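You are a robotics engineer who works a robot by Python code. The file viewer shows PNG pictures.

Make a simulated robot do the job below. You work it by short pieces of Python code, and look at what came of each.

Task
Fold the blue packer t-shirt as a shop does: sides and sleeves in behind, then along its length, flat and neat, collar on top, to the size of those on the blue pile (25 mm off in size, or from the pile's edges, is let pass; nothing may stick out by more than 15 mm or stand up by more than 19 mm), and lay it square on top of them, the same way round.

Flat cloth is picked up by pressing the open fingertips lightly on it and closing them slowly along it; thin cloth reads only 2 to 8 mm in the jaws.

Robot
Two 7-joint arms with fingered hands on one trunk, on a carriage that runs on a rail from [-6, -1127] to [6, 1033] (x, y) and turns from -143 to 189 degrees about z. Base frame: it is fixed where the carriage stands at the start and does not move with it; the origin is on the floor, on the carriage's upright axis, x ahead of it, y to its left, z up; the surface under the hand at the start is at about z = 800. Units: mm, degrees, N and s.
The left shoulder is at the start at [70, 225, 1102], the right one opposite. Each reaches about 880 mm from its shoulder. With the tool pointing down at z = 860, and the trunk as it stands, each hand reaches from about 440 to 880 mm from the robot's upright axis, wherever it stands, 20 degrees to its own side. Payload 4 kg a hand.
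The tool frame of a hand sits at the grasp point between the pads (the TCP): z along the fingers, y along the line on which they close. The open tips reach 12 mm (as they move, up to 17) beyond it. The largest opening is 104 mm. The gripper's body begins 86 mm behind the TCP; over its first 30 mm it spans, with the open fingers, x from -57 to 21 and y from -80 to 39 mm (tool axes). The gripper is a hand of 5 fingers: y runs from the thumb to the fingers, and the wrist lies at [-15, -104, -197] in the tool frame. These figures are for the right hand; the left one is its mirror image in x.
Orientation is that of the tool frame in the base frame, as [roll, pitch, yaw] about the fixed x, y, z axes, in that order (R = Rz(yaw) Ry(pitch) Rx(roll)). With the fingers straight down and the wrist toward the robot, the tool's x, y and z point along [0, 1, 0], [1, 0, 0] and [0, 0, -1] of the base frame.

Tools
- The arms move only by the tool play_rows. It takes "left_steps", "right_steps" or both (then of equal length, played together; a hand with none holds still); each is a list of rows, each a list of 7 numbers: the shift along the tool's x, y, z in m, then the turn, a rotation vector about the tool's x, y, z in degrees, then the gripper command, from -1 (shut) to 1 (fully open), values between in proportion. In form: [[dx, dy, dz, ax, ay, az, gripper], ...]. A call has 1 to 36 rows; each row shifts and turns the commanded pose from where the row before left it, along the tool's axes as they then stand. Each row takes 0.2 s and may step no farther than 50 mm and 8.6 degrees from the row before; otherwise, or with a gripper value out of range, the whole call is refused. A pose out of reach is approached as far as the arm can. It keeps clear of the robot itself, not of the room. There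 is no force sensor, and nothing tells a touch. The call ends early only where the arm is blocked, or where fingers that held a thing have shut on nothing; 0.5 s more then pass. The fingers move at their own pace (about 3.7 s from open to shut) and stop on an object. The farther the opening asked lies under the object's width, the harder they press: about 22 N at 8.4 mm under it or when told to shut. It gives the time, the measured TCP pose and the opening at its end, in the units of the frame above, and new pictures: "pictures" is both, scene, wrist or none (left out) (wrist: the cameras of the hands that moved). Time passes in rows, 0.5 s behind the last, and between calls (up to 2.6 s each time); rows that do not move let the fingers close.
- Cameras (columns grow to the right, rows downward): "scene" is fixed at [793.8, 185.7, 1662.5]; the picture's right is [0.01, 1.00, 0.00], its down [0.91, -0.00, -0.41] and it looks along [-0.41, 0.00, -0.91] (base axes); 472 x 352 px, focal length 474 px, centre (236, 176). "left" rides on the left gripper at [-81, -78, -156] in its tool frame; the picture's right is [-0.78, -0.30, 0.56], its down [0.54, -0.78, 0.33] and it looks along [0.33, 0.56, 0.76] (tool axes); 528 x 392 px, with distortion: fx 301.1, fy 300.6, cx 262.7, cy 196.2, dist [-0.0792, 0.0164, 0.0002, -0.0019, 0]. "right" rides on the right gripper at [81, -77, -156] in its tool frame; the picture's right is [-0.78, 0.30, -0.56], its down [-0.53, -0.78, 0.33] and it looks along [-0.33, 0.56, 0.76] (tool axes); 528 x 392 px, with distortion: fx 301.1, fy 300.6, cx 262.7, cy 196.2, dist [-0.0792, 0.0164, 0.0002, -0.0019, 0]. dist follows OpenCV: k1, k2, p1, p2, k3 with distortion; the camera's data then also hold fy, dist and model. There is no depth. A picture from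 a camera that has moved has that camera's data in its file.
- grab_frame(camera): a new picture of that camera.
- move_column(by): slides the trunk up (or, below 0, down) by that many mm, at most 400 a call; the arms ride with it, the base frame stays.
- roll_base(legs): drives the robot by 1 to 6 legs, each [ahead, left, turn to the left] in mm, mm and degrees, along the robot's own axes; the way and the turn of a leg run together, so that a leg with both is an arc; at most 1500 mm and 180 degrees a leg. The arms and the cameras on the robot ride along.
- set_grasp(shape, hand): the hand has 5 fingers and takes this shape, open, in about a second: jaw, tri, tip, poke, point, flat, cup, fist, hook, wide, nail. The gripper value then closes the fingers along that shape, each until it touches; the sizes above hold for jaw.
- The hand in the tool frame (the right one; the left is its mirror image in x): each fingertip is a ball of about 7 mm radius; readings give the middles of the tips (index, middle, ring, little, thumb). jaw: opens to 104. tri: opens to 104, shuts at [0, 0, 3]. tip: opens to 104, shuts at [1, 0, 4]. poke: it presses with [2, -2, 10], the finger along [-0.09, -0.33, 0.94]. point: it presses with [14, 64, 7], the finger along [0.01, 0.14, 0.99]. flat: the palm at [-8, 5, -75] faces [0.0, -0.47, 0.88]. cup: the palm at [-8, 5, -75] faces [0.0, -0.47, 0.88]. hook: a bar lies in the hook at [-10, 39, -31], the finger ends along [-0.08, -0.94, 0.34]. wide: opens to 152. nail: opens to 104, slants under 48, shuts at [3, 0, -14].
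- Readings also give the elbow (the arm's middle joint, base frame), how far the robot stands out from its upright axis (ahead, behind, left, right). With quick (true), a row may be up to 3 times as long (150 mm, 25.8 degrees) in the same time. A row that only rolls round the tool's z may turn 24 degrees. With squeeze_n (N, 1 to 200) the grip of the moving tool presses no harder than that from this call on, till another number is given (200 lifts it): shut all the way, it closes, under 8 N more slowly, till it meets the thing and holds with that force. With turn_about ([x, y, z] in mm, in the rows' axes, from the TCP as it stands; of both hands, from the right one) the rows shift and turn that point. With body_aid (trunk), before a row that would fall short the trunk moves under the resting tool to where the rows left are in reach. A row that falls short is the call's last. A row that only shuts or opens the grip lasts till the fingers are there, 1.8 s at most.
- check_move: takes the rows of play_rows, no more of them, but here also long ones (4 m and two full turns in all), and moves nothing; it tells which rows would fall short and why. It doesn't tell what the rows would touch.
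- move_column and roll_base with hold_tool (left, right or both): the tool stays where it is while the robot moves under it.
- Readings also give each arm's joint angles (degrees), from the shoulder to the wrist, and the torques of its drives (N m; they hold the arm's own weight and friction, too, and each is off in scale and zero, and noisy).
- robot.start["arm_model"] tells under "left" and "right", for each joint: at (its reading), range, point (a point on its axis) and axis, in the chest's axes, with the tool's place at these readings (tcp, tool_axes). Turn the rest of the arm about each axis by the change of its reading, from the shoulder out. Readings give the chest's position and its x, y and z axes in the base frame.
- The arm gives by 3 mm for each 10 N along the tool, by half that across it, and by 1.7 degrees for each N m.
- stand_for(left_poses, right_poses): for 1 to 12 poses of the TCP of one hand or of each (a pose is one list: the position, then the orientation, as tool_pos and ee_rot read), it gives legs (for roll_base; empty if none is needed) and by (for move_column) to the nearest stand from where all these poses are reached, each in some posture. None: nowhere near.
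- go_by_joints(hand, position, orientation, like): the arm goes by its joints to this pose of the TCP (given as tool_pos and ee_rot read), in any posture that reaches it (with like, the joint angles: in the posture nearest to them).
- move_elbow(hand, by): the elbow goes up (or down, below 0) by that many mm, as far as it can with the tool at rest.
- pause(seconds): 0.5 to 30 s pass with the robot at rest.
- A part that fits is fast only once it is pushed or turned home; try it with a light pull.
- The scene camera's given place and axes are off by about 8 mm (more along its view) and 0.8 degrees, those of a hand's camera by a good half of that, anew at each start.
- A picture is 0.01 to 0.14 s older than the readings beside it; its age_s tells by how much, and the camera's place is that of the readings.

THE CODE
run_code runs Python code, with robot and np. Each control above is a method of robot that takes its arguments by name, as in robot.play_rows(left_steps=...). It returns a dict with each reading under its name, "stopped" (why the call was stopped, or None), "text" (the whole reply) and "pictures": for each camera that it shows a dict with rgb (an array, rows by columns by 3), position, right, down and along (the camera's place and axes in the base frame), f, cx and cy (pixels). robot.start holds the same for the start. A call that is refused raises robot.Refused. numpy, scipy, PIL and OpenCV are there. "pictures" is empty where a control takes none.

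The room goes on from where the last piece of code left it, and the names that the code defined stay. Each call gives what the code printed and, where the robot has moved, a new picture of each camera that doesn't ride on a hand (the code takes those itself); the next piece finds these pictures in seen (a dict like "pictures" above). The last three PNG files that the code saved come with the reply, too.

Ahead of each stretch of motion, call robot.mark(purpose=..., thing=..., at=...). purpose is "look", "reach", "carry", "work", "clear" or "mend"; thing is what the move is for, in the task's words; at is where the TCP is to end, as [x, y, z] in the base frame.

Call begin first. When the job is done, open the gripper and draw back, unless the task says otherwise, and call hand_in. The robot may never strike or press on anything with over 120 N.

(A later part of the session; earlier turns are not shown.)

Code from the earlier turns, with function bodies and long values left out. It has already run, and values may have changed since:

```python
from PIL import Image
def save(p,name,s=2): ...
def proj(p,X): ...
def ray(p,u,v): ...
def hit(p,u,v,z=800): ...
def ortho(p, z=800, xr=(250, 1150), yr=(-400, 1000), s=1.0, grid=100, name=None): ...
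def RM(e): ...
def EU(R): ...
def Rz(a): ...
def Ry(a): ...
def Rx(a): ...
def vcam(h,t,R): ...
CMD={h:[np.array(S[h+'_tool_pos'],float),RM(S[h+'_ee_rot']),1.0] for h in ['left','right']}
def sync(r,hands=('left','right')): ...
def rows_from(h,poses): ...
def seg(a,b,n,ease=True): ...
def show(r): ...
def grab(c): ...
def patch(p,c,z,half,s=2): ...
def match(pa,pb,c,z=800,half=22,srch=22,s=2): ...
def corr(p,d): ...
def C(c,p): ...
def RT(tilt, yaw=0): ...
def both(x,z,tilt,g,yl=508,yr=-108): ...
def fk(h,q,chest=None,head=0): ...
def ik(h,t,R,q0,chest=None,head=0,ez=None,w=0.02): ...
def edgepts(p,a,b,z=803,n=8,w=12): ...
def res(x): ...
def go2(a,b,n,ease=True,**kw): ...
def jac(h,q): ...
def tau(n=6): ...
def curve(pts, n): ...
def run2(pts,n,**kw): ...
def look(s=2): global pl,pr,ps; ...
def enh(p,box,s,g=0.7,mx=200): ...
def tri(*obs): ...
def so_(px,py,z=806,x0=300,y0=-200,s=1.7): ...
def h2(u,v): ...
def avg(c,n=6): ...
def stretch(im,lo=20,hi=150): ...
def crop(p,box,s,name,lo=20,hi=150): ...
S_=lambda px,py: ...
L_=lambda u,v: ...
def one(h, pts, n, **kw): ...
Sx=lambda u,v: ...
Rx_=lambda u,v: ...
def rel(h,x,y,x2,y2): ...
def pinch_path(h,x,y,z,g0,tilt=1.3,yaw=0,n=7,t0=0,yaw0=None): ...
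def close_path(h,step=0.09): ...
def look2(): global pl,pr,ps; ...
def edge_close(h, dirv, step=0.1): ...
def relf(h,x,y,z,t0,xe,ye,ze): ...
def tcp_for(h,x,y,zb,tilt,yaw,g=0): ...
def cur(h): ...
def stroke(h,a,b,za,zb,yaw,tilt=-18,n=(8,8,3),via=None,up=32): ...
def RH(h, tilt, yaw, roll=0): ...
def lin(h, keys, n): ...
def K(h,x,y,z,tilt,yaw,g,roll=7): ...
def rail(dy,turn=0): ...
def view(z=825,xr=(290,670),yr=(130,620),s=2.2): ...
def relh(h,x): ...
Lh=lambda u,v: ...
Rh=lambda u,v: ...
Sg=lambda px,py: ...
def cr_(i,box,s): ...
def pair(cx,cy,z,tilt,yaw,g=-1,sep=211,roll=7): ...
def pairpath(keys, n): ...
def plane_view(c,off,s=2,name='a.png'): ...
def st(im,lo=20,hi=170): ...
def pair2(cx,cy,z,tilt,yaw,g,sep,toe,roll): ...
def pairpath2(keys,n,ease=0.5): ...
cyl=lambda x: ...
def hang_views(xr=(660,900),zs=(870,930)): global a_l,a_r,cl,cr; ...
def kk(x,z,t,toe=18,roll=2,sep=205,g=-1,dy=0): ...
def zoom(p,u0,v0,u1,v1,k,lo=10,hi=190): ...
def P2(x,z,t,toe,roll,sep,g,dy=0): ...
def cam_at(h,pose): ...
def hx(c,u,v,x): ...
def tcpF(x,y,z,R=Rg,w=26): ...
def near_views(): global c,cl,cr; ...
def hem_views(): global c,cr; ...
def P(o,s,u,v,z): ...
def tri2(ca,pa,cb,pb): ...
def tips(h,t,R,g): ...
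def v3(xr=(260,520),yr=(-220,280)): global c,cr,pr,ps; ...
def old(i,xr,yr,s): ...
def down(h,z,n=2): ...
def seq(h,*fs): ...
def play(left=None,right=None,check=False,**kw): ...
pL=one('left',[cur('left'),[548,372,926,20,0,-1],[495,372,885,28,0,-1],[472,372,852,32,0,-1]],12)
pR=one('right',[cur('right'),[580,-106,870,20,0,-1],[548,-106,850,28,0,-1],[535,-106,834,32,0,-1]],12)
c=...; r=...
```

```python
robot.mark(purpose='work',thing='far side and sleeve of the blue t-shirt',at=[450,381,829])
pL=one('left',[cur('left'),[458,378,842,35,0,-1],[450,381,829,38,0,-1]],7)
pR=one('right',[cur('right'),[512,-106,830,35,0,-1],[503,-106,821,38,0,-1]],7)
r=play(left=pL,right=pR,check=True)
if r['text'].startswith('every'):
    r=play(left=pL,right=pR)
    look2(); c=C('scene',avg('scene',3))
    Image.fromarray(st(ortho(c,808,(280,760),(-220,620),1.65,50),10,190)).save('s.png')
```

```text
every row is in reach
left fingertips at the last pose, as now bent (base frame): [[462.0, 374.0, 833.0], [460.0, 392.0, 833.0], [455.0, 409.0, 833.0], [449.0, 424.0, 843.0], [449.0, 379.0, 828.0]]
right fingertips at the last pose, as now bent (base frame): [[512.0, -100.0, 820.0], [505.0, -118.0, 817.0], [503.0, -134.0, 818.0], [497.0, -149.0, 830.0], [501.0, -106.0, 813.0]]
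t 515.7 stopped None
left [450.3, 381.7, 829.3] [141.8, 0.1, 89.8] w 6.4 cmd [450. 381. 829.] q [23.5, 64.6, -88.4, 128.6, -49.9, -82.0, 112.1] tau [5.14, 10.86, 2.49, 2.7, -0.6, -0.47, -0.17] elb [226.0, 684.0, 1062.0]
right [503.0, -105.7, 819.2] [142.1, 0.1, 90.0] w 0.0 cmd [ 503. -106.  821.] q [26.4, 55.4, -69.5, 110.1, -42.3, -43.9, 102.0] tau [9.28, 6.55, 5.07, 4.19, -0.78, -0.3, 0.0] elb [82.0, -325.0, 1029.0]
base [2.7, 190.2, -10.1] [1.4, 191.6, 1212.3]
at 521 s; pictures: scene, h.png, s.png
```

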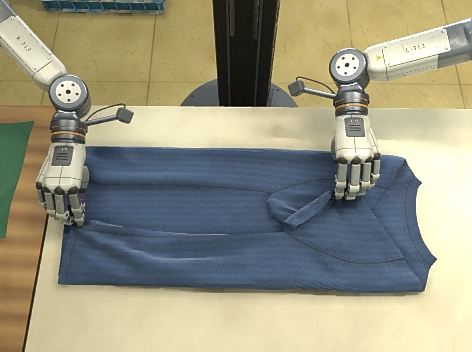

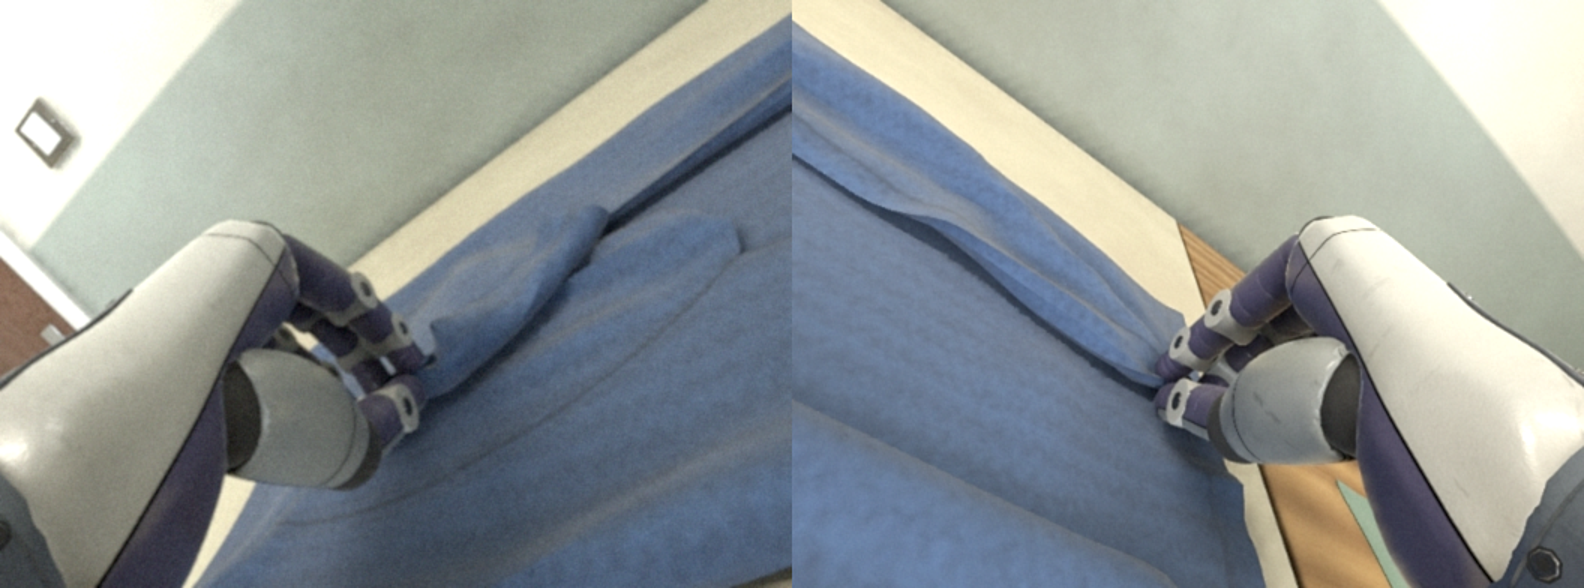

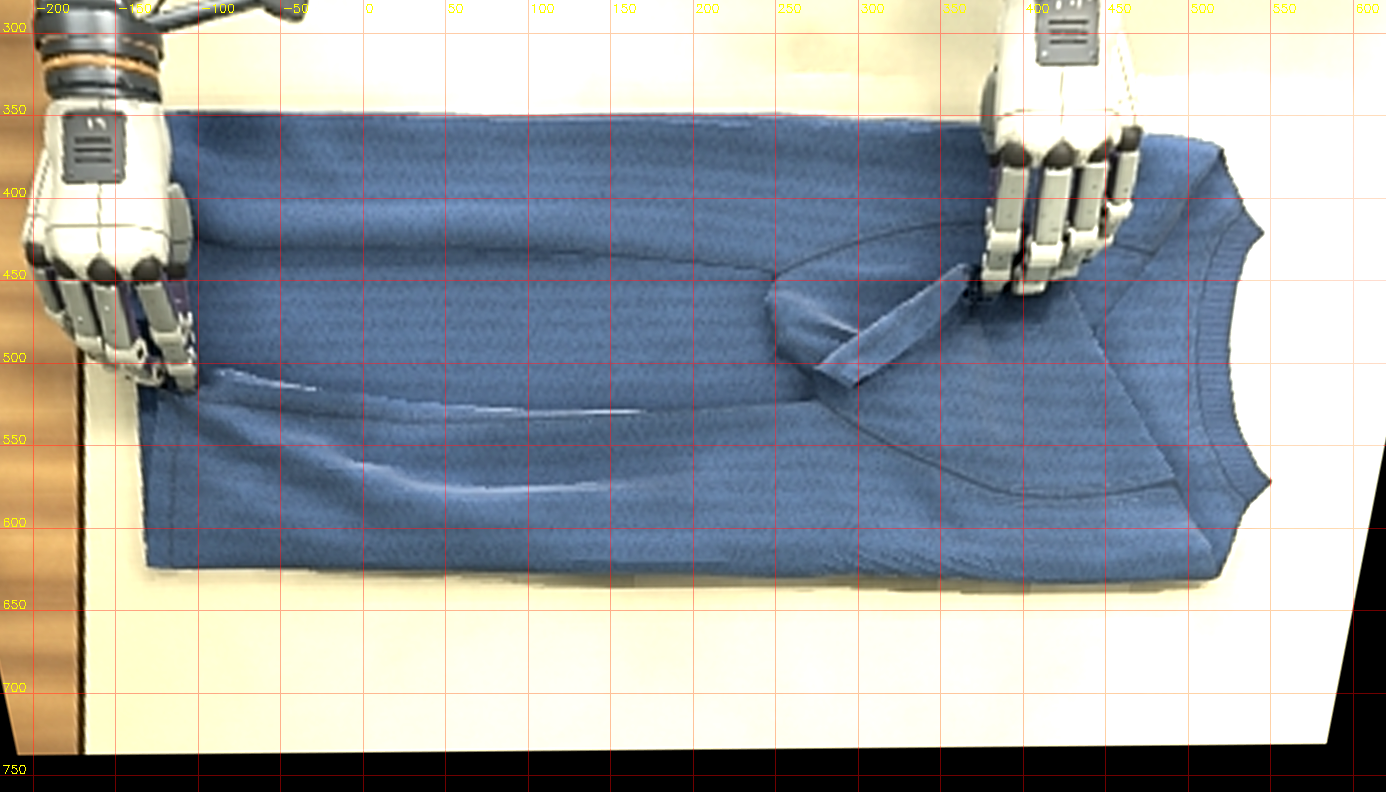

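```python
robot.mark(purpose='clear',thing='far side of the blue t-shirt',at=[425,381,870])
def rel(h):
    x,y,z,t,yw,g=cur(h)
    p=one(h,[[x,y,z,t,yw,-1],[x-6,y,z+13,t-3,yw,-0.3]],6)
    p+=one(h,[[x-6,y,z+13,t-3,yw,-0.3],[x-20,y,z+24,t-10,yw,0],[x-26,y,z+45,t-20,yw,0]],7)
    return p
r=play(left=rel('left'),right=rel('right'))
look2(); c=C('scene',avg('scene',3))
Image.fromarray(st(ortho(c,808,(280,760),(-220,620),1.65,50),10,190)).save('s.png')
```

```text
t 523.9 stopped None
left [425.4, 381.6, 869.8] [160.5, 0.0, 89.9] w 49.9 cmd [424. 381. 874.] q [32.7, 72.6, -84.0, 143.8, -18.0, -79.8, 99.6] tau [5.65, 11.64, 2.91, 2.8, -0.57, -0.08, -0.15] elb [231.0, 703.0, 1111.0]
right [477.4, -105.5, 864.2] [161.8, -0.1, 89.9] w 50.4 cmd [ 477. -106.  866.] q [44.6, 62.2, -75.6, 122.5, 4.3, -51.8, 75.5] tau [10.82, 6.22, 5.45, 4.11, -0.65, 0.19, 0.03] elb [106.0, -351.0, 1090.0]
base [2.6, 190.2, -10.1] [1.5, 191.6, 1211.5]
at 524 s; pictures: scene, h.png, s.png
```

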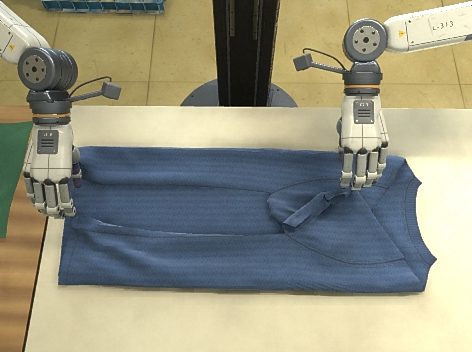

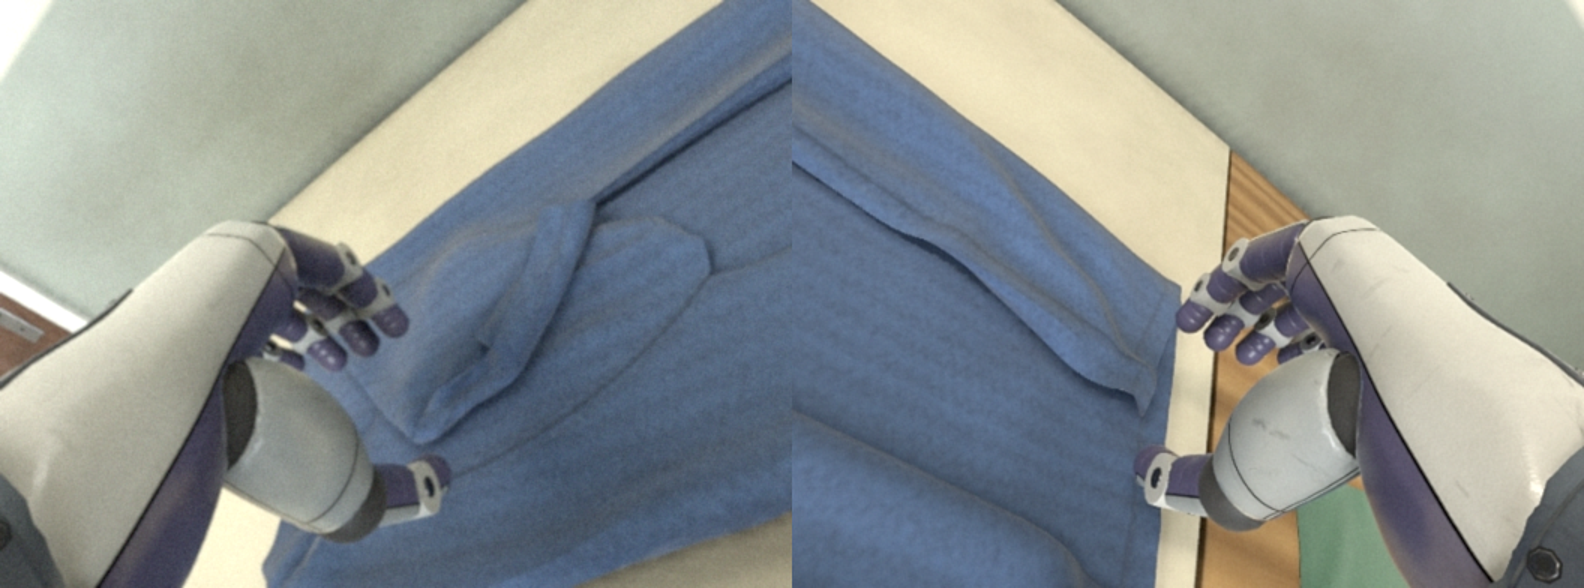

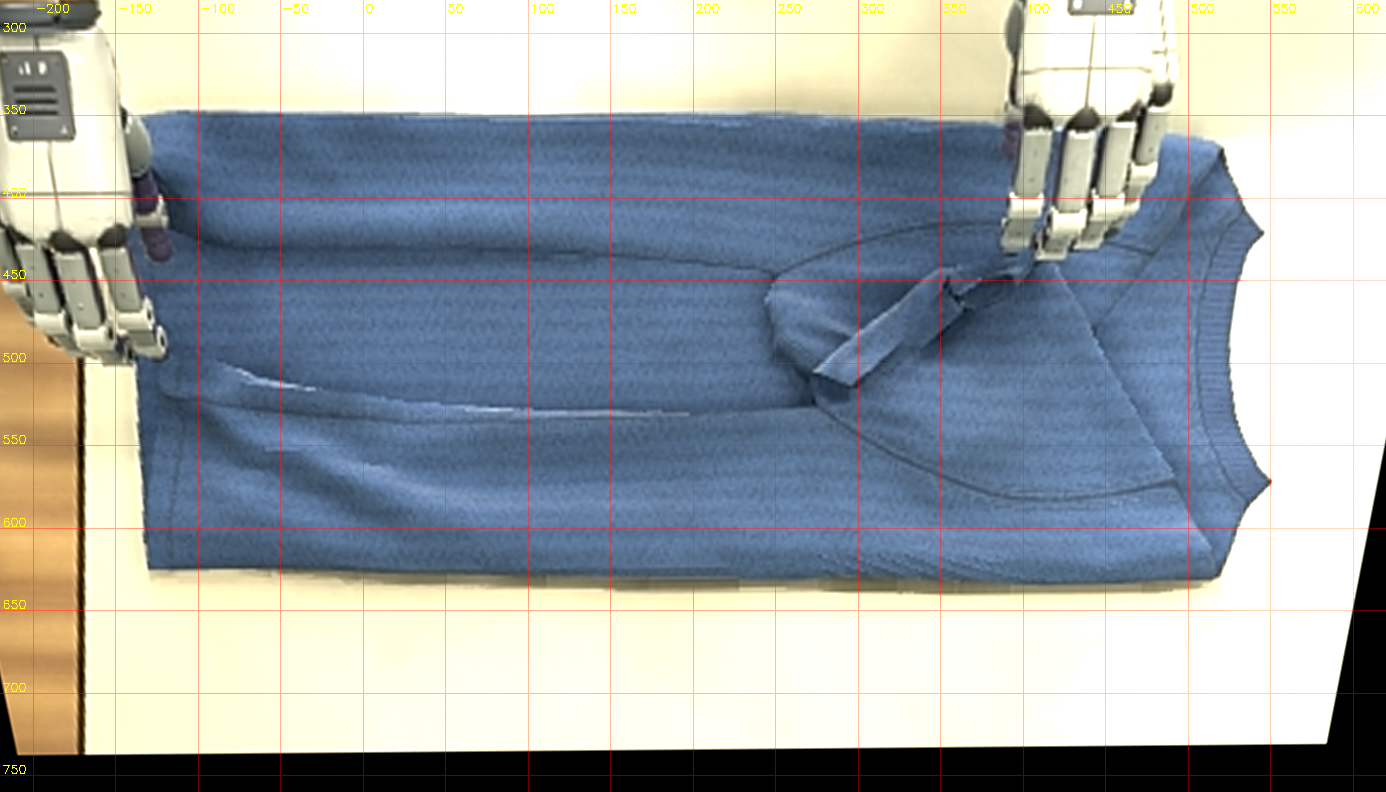

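```python
pl=avg('left',5); cl=C('left',pl); ps=avg('scene',6); c=C('scene',ps); pr=avg('right',4); cr=C('right',pr)
Image.fromarray(np.hstack([st(ortho(cc,820,(400,560),(240,440),3.8,25),10,190) for cc in (cl,c)])).save('a.png')
Image.fromarray(np.hstack([st(ortho(cc,812,(460,650),(-150,100),3,25),10,190) for cc in (cr,c)])).save('b.png')
print(np.round(cl['position']),np.round(cr['position']))
```

```text
[304. 300. 992.] [357. -25. 991.]
at 524 s; pictures: a.png, b.png
```

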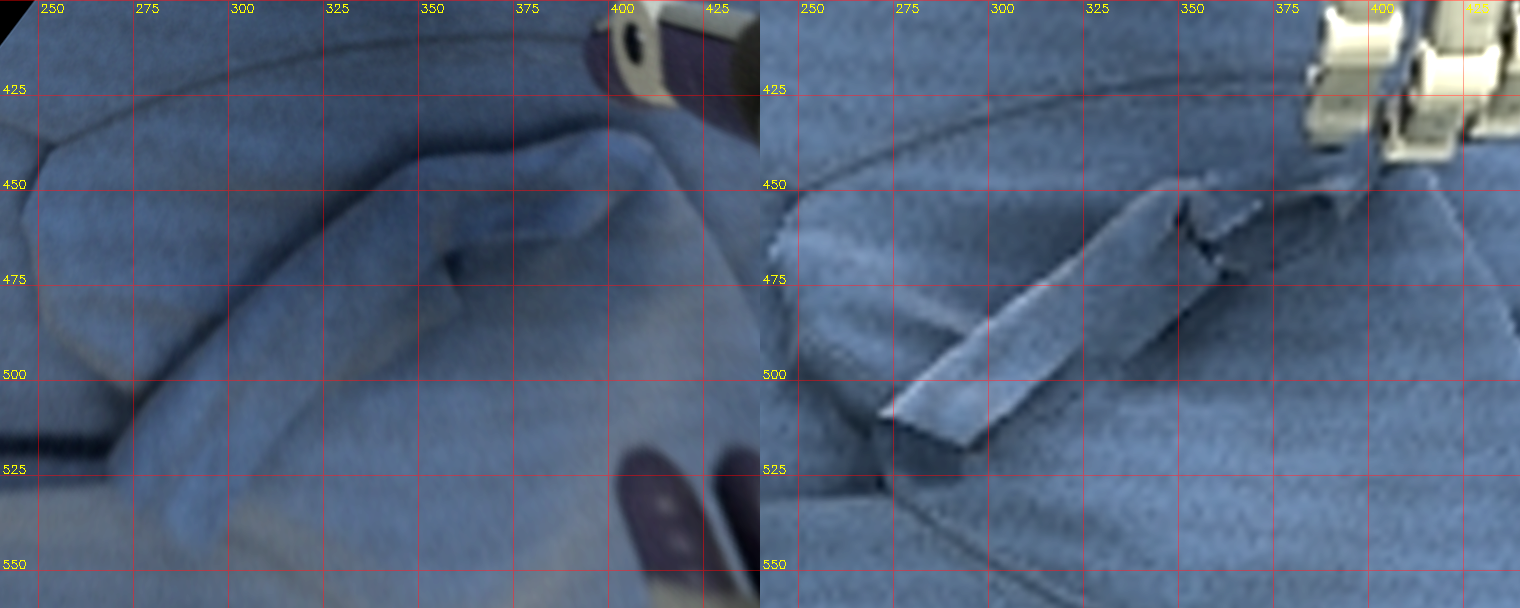

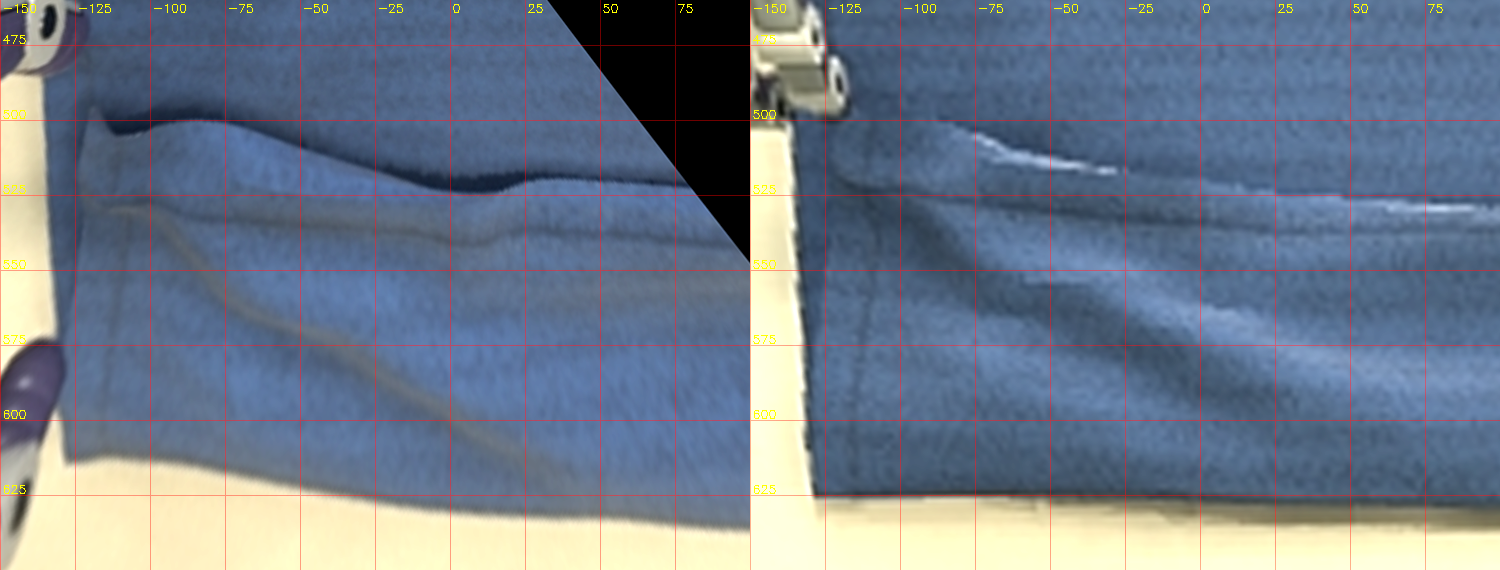

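```python
robot.mark(purpose='work',thing='far sleeve and flap of the blue t-shirt, smoothed flat',at=[430,270,860])
aL=(524,350); bL=(455,276)
A=tcp_for('left',*aL,814,-24,47); B=tcp_for('left',*bL,814,-24,47)
pL=one('left',[cur('left'),[480,345,890,-8,28,0],tcp_for('left',aL[0]+2,aL[1]+2,845,-24,47),A],14)+one('left',[A,B],9)+one('left',[B,tcp_for('left',bL[0]-4,bL[1]-4,850,-24,47)],4)
A=tcp_for('right',610,12,816,-20,0); B=tcp_for('right',500,12,810,-20,0)
pR=one('right',[cur('right'),[550,-20,885,-8,0,0],tcp_for('right',612,12,845,-20,0),A],14)+one('right',[A,B],9)+one('right',[B,tcp_for('right',495,12,850,-20,0)],4)
r=play(left=pL,right=pR,check=True)
if r['text'].startswith('every'):
    r=play(left=pL,right=pR)
    look2(); c=C('scene',avg('scene',3))
    Image.fromarray(st(ortho(c,808,(280,760),(-220,620),1.65,50),10,190)).save('s.png')
```

```text
every row is in reach
left fingertips at the last pose, as now bent (base frame): [[462.0, 265.0, 853.0], [450.0, 276.0, 853.0], [438.0, 289.0, 856.0], [432.0, 305.0, 866.0], [415.0, 226.0, 880.0]]
right fingertips at the last pose, as now bent (base frame): [[496.0, 24.0, 855.0], [496.0, 7.0, 855.0], [497.0, -10.0, 858.0], [503.0, -24.0, 870.0], [434.0, 18.0, 879.0]]
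t 529.8 stopped None
left [438.6, 248.6, 869.9] [-156.9, 1.1, 137.0] w 49.9 cmd [436.6 247.7 873.7] q [50.8, 39.2, -68.4, 121.2, 50.1, -108.3, 127.7] tau [10.99, 4.1, 4.12, 1.61, -0.06, -0.21, -0.16] elb [359.0, 561.0, 1043.0]
right [466.5, 18.0, 870.3] [-160.2, 0.1, 89.9] w 50.6 cmd [466.3  18.  871.7] q [62.8, 34.9, -77.7, 107.3, 53.0, -84.2, 59.9] tau [15.42, 0.9, 6.75, 2.63, -0.3, 0.12, -0.11] elb [257.0, -263.0, 1083.0]
base [2.6, 190.2, -10.1] [1.4, 191.6, 1211.7]
at 530 s; pictures: scene, h.png, s.png
```

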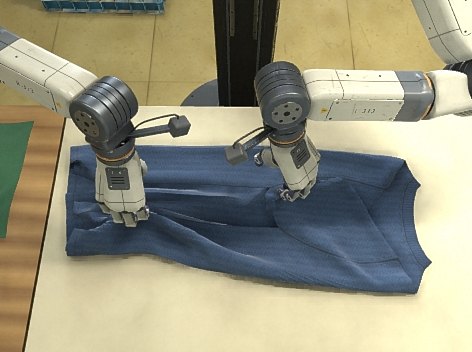

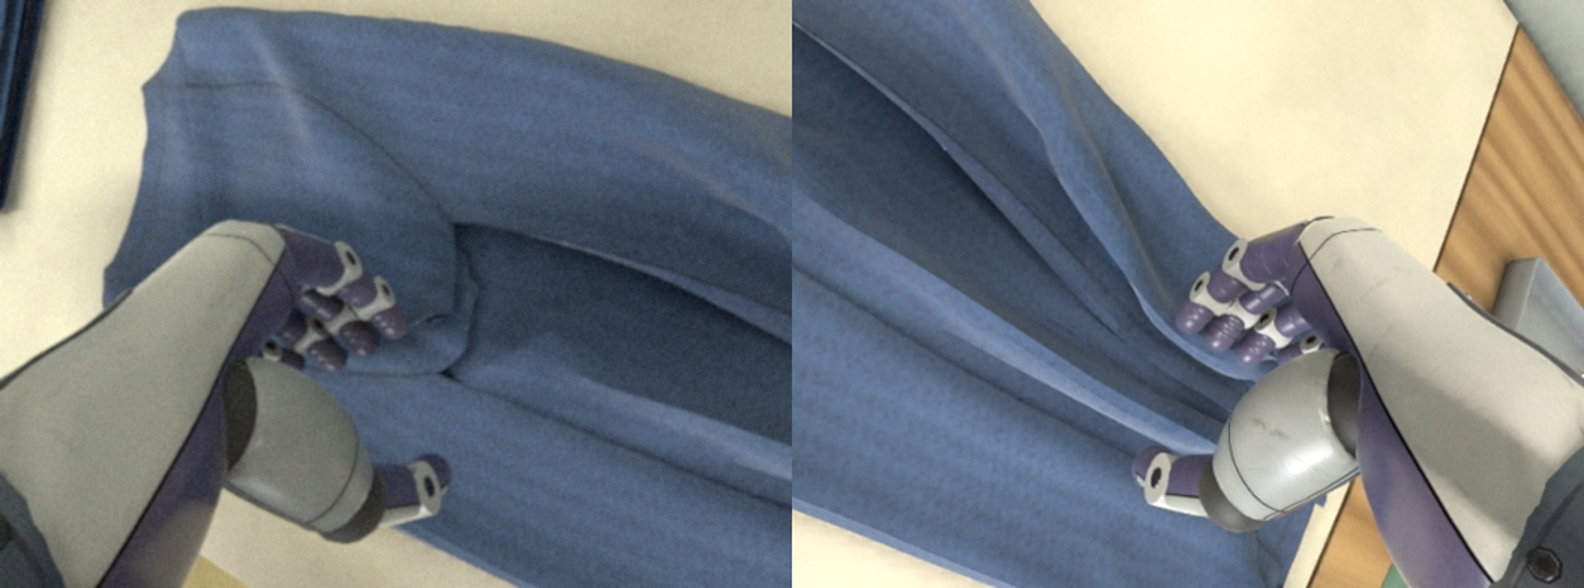

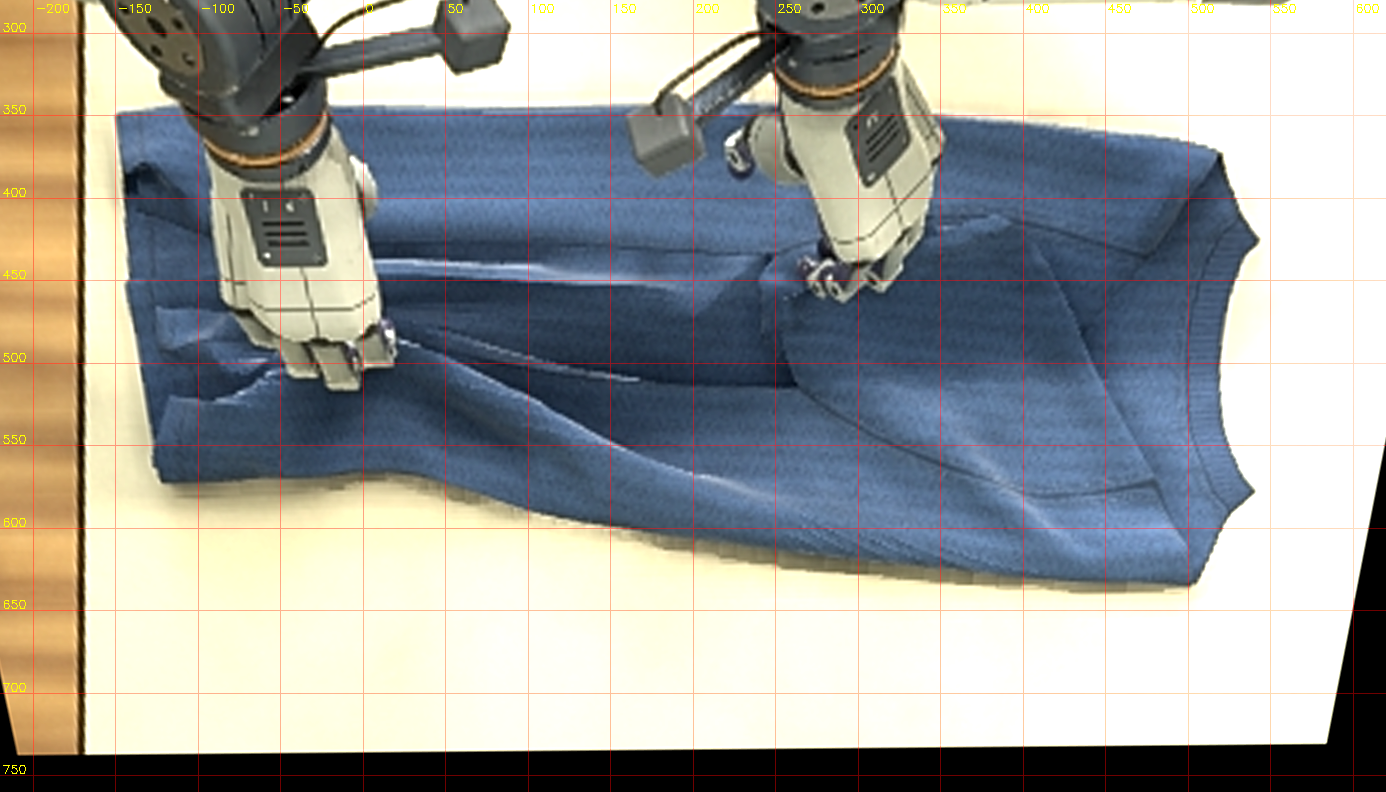

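```python
pl=avg('left',5); cl=C('left',pl); ps=avg('scene',6); c=C('scene',ps); pr=avg('right',4); cr=C('right',pr)
Image.fromarray(np.vstack([np.hstack([st(ortho(cc,815,(400,640),(-160,180),2.2,25),10,190) for cc in (cr,c)]),np.hstack([st(ortho(cc,815,(400,640),(60,400),2.2,25),10,190) for cc in (cl,c)])])).save('a.png')
print(np.round(cl['position']),np.round(cr['position']))
```

```text
[ 491.  189. 1044.] [ 450.   99. 1044.]
at 530 s; pictures: a.png
```

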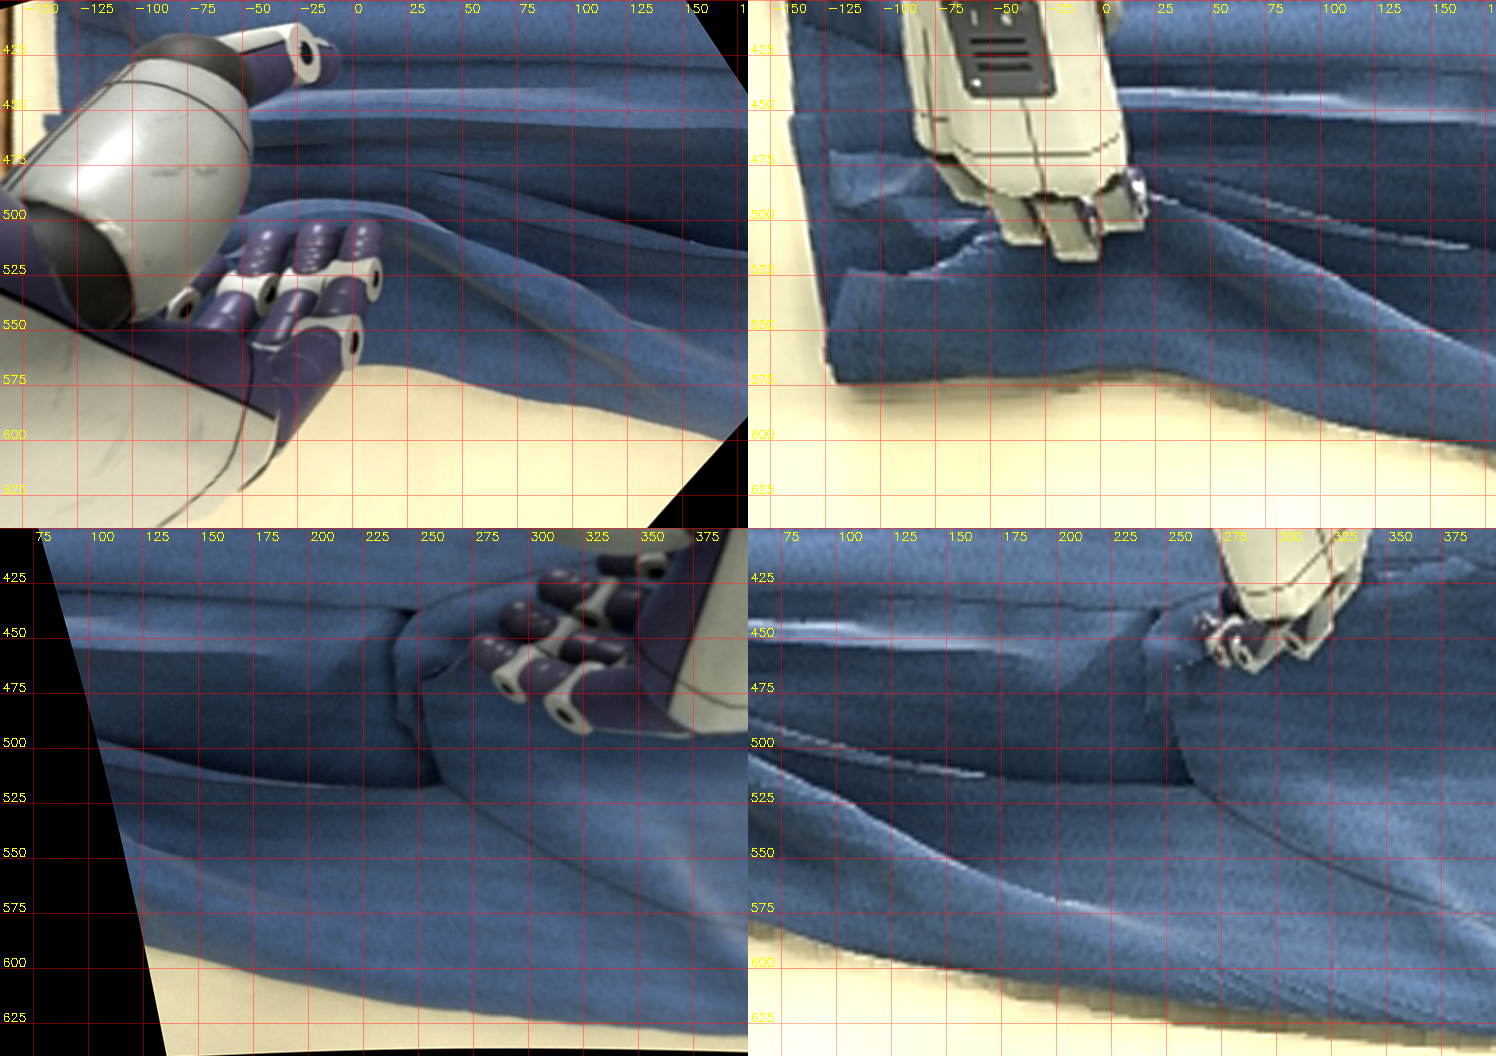

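```python
robot.mark(purpose='mend',thing='far side fold of the blue t-shirt',at=[578,-30,825])
A=tcp_for('right',552,-35,805,-15,0); B=tcp_for('right',607,-35,805,-15,0)
pR=one('right',[cur('right'),tcp_for('right',548,-30,850,-16,0),tcp_for('right',552,-35,830,-15,0),A],9)+one('right',[A,B],8)
pL=one('left',[cur('left'),[455,330,905,-15,15,0]],17)
r=play(left=pL,right=pR)
look2(); c=C('scene',avg('scene',3))
Image.fromarray(st(ortho(c,808,(280,760),(-220,620),1.65,50),10,190)).save('s.png')
```

```text
t 533.9 stopped None
left [455.4, 330.5, 901.9] [-166.5, 0.2, 104.9] w 49.9 cmd [455. 330. 905.] q [58.3, 57.7, -74.0, 130.9, 46.7, -94.0, 94.2] tau [10.16, 5.65, 4.18, 0.99, -0.27, -0.05, -0.08] elb [326.0, 644.0, 1112.0]
right [577.6, -29.2, 823.5] [-165.0, 0.1, 89.9] w 50.6 cmd [577.1 -29.  824.1] q [62.4, 29.4, -77.0, 81.8, 51.4, -69.2, 44.0] tau [17.87, 1.66, 6.14, 3.18, -0.41, 0.42, 0.06] elb [274.0, -237.0, 1074.0]
base [2.6, 190.2, -10.1] [1.4, 191.5, 1211.9]
at 534 s; pictures: scene, h.png, s.png
```

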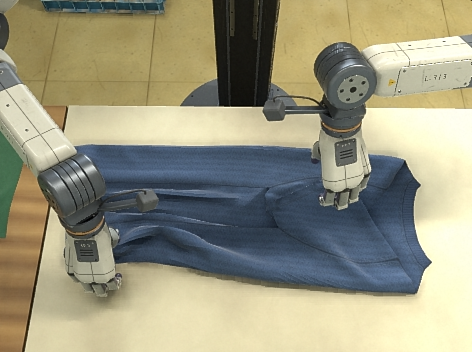

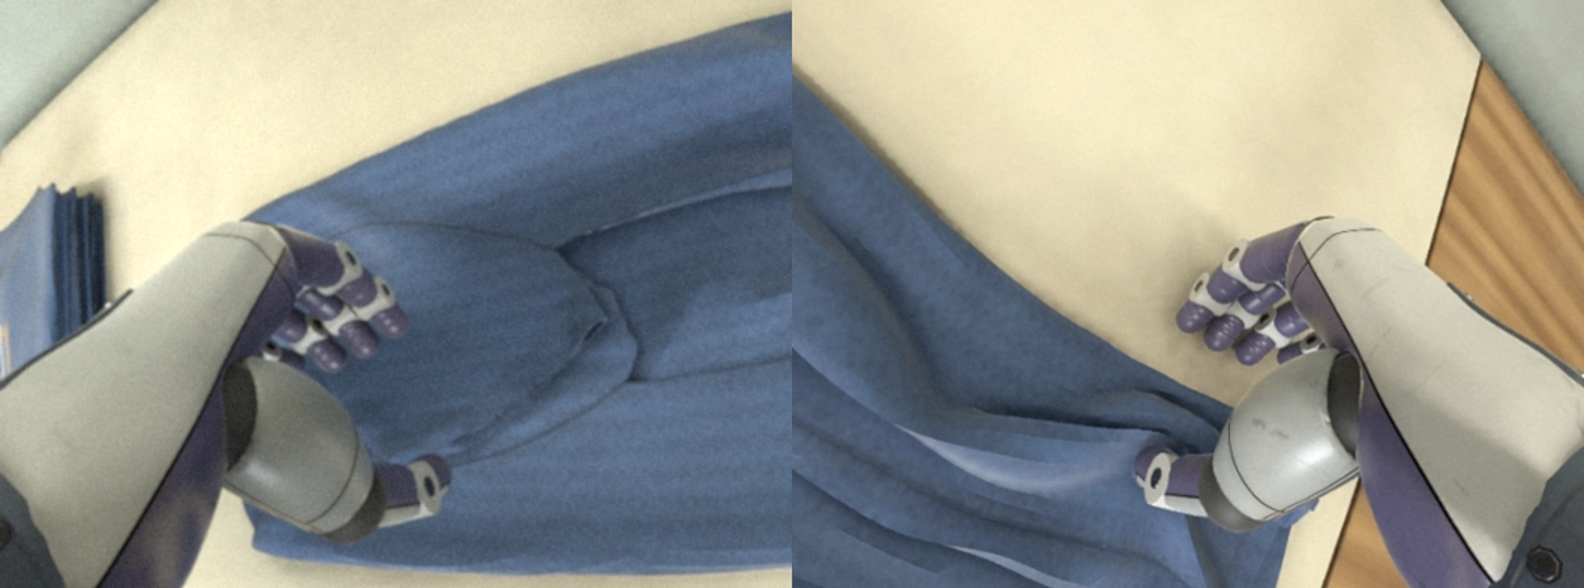

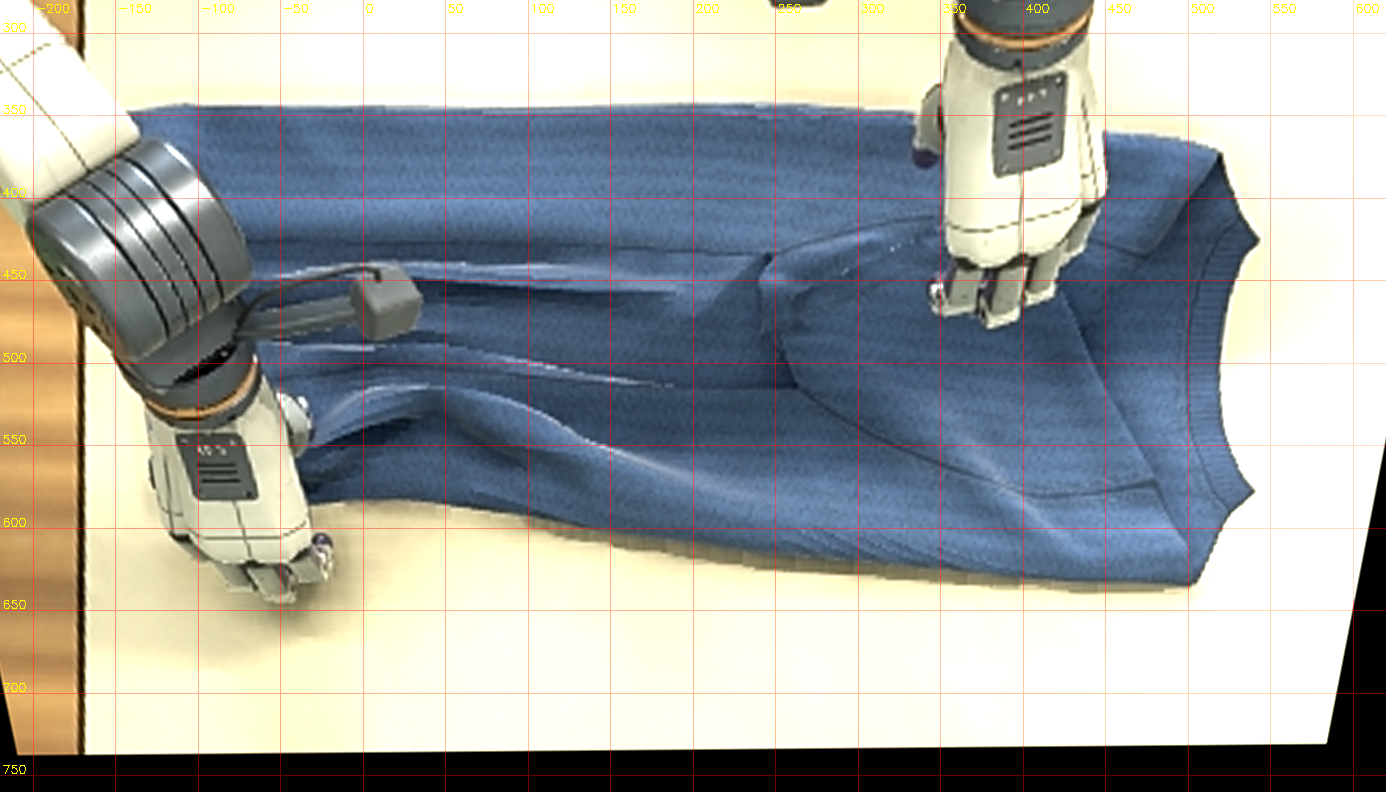

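```python
robot.mark(purpose='mend',thing='ridge in the body of the blue t-shirt',at=[490,10,826])
A=tcp_for('right',474,5,802,-24,0); B=tcp_for('right',518,5,802,-24,0)
q=cur('right')
pR=one('right',[q,[q[0],q[1],q[2]+42,-18,0,0],tcp_for('right',490,3,856,-24,0),tcp_for('right',476,5,832,-24,0),A],14)+one('right',[A,B],8)+one('right',[B,tcp_for('right',516,-5,852,-22,0)],5)
r=play(right=pR)
look2(); c=C('scene',avg('scene',3))
Image.fromarray(st(ortho(c,808,(280,760),(-220,620),1.65,50),10,190)).save('s.png')
```

```text
t 539.7 stopped None
left [455.4, 330.4, 901.8] [-166.5, 0.2, 104.9] w 49.9 cmd [455. 330. 905.] q [58.3, 57.7, -74.0, 130.9, 46.7, -94.0, 94.2] tau [9.99, 5.58, 4.23, 1.0, -0.28, -0.03, -0.12] elb [326.0, 644.0, 1112.0]
right [488.1, 0.9, 873.1] [-158.3, 0.2, 89.9] w 51.8 cmd [487.8   1.  874.7] q [64.4, 34.5, -76.9, 101.4, 56.7, -83.4, 54.7] tau [16.27, 0.49, 6.46, 2.64, -0.17, 0.11, -0.03] elb [261.0, -262.0, 1090.0]
base [2.6, 190.2, -10.1] [1.4, 191.5, 1211.7]
at 540 s; pictures: scene, h.png, s.png
```

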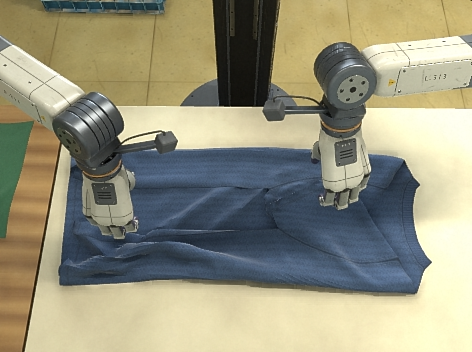

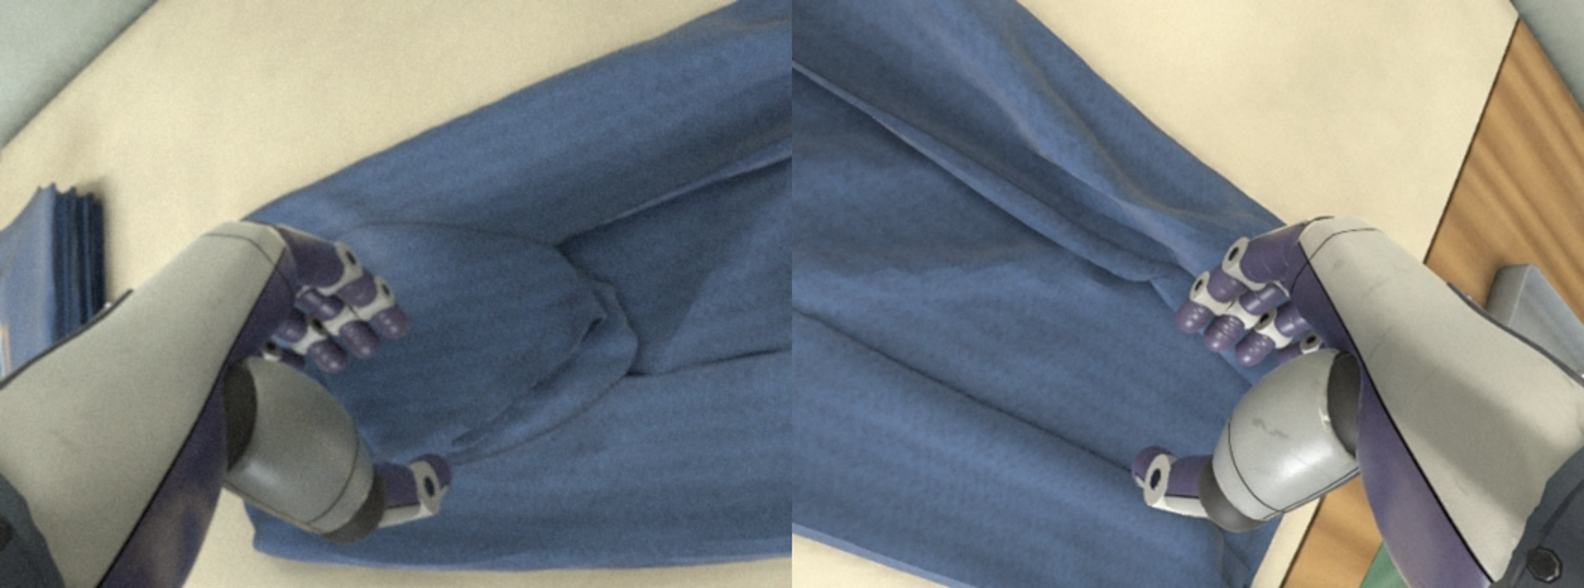

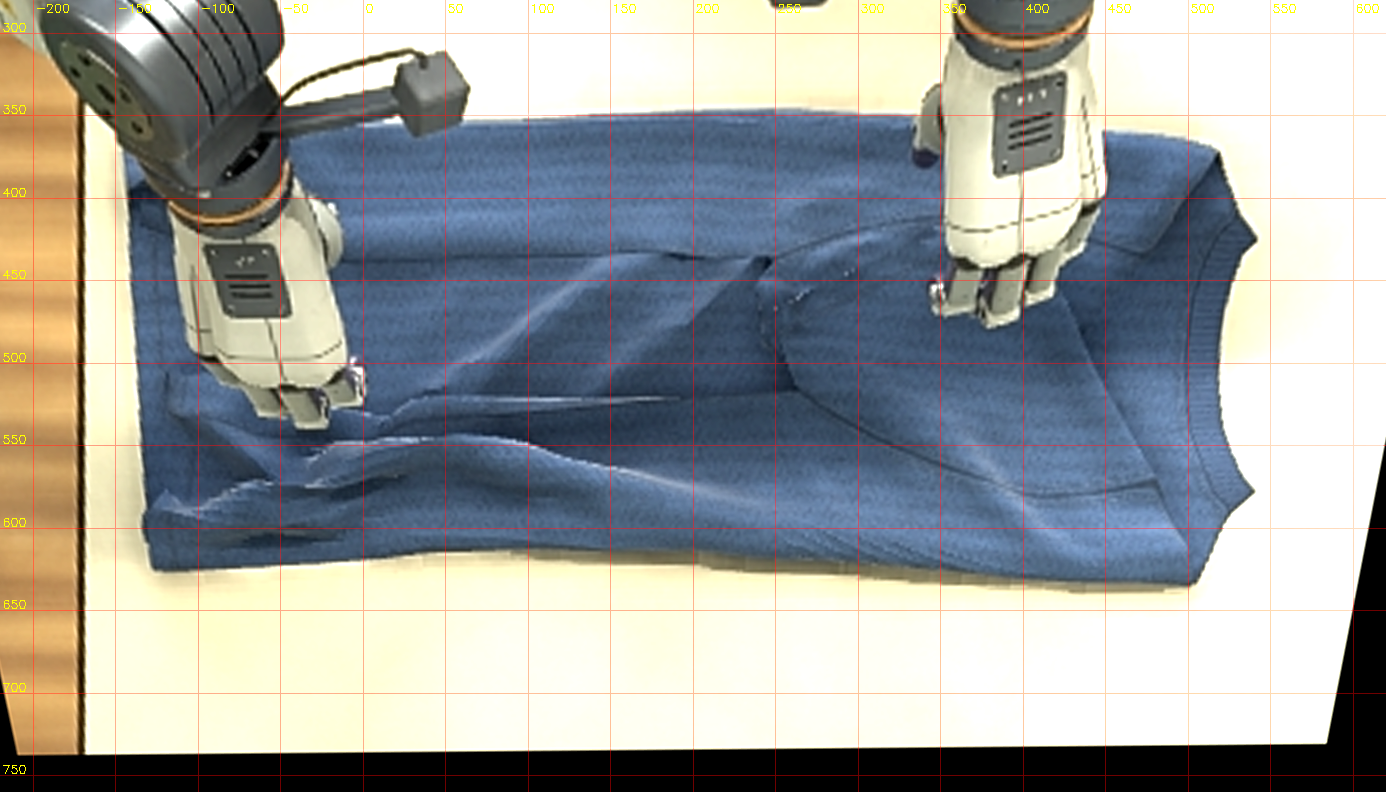

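```python
pl=avg('left',5); cl=C('left',pl); ps=avg('scene',8); c=C('scene',ps); pr=avg('right',4); cr=C('right',pr)
Image.fromarray(np.vstack([st(ortho(cc,812,(480,640),(-150,220),3.8,25),10,170) for cc in (cr,c)])).save('a.png')
print(np.round(cl['position']),np.round(cr['position']))
```

```text
[ 442.  243. 1071.] [ 477.   82. 1047.]
at 540 s; pictures: a.png
```

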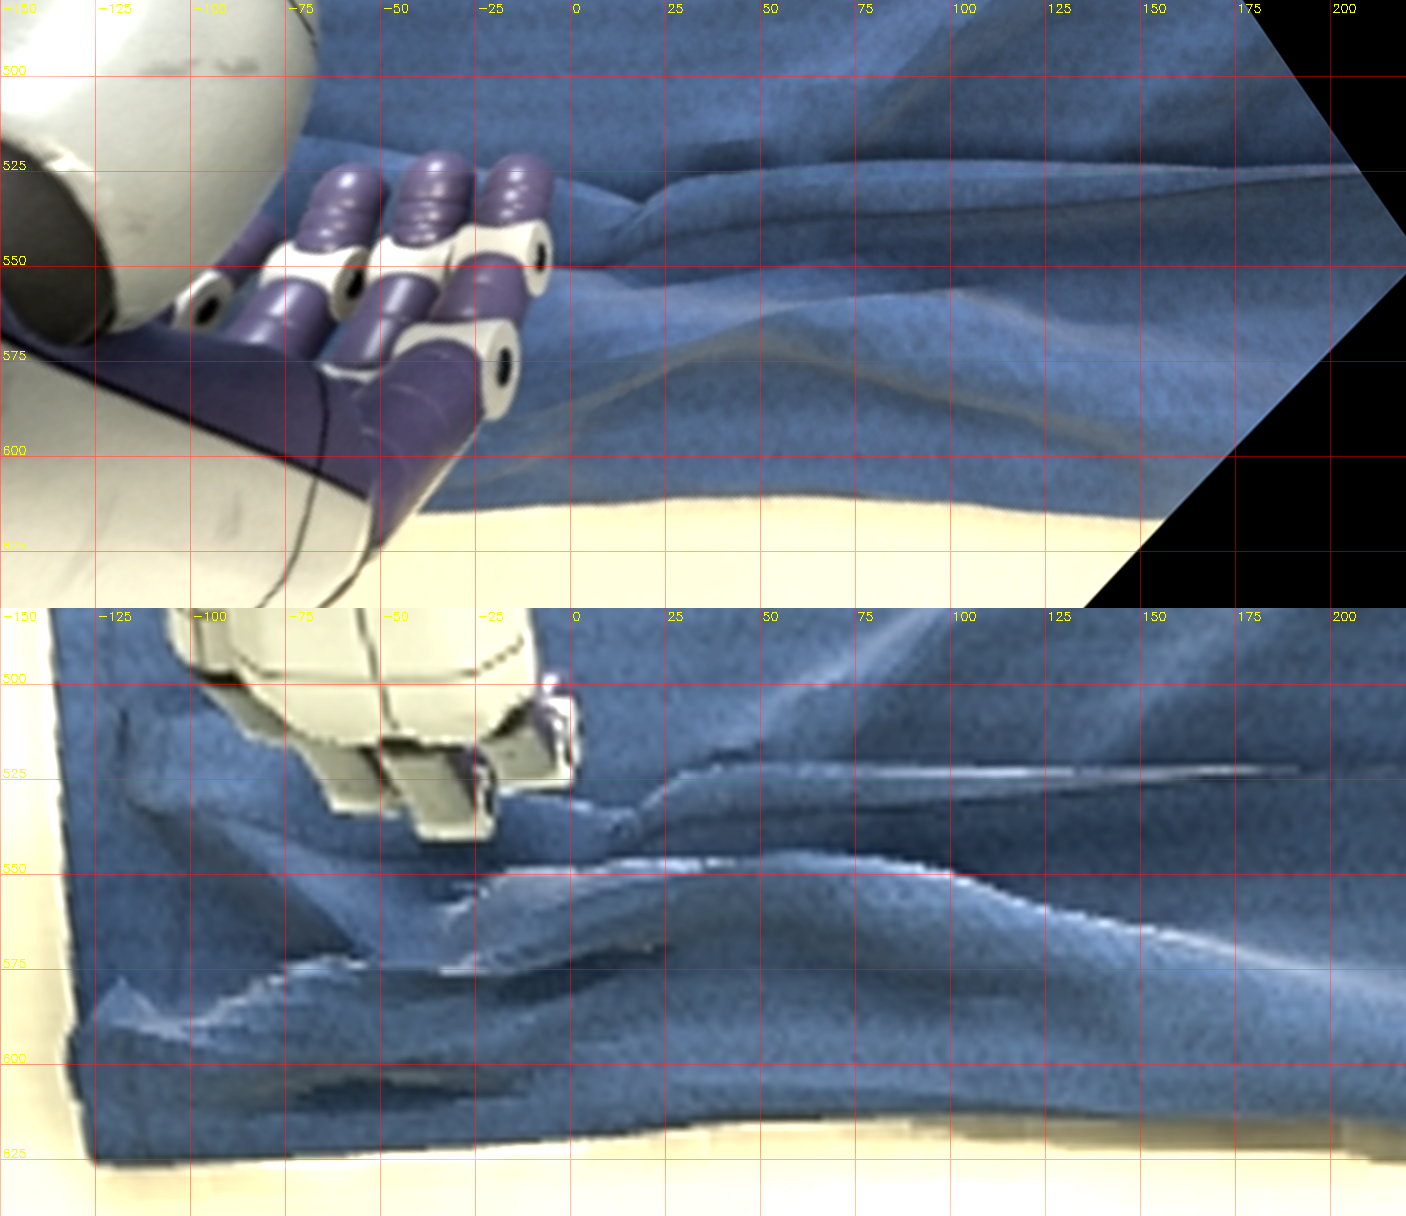

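```python
robot.mark(purpose='mend',thing='wave in the far flap of the blue t-shirt',at=[462,60,822])
A=tcp_for('right',533,52,805,-11,0); B=tcp_for('right',495,52,805,-11,0)
pR=one('right',[cur('right'),tcp_for('right',529,50,835,-11,0),A],8)+one('right',[A,B],7)+one('right',[B,tcp_for('right',495,48,830,-12,0),tcp_for('right',505,-40,862,-16,0)],8)
r=play(right=pR)
def vflap():
    global pl,pr,ps,cl,cr,c
    ps=avg('scene',6); c=C('scene',ps); pr=avg('right',3); cr=C('right',pr)
    Image.fromarray(np.vstack([st(ortho(cc,812,(450,640),(-170,250),3.4,25),10,170) for cc in (cr,c)])).save('a.png')
vflap()
```

```text
t 544.7 stopped None
left [455.4, 330.3, 901.9] [-166.5, 0.2, 104.9] w 49.9 cmd [455. 330. 905.] q [58.3, 57.7, -74.0, 131.0, 46.8, -94.0, 94.2] tau [10.13, 5.37, 4.14, 0.98, -0.31, -0.05, -0.13] elb [326.0, 644.0, 1112.0]
right [476.2, -34.2, 880.5] [-164.2, 0.0, 89.9] w 51.8 cmd [475.3 -34.  881.7] q [63.7, 43.0, -77.1, 109.5, 52.9, -78.9, 55.8] tau [14.36, 2.1, 6.27, 3.4, -0.35, 0.37, -0.07] elb [227.0, -298.0, 1099.0]
base [2.6, 190.2, -10.1] [1.4, 191.4, 1211.4]
at 545 s; pictures: scene, a.png
```

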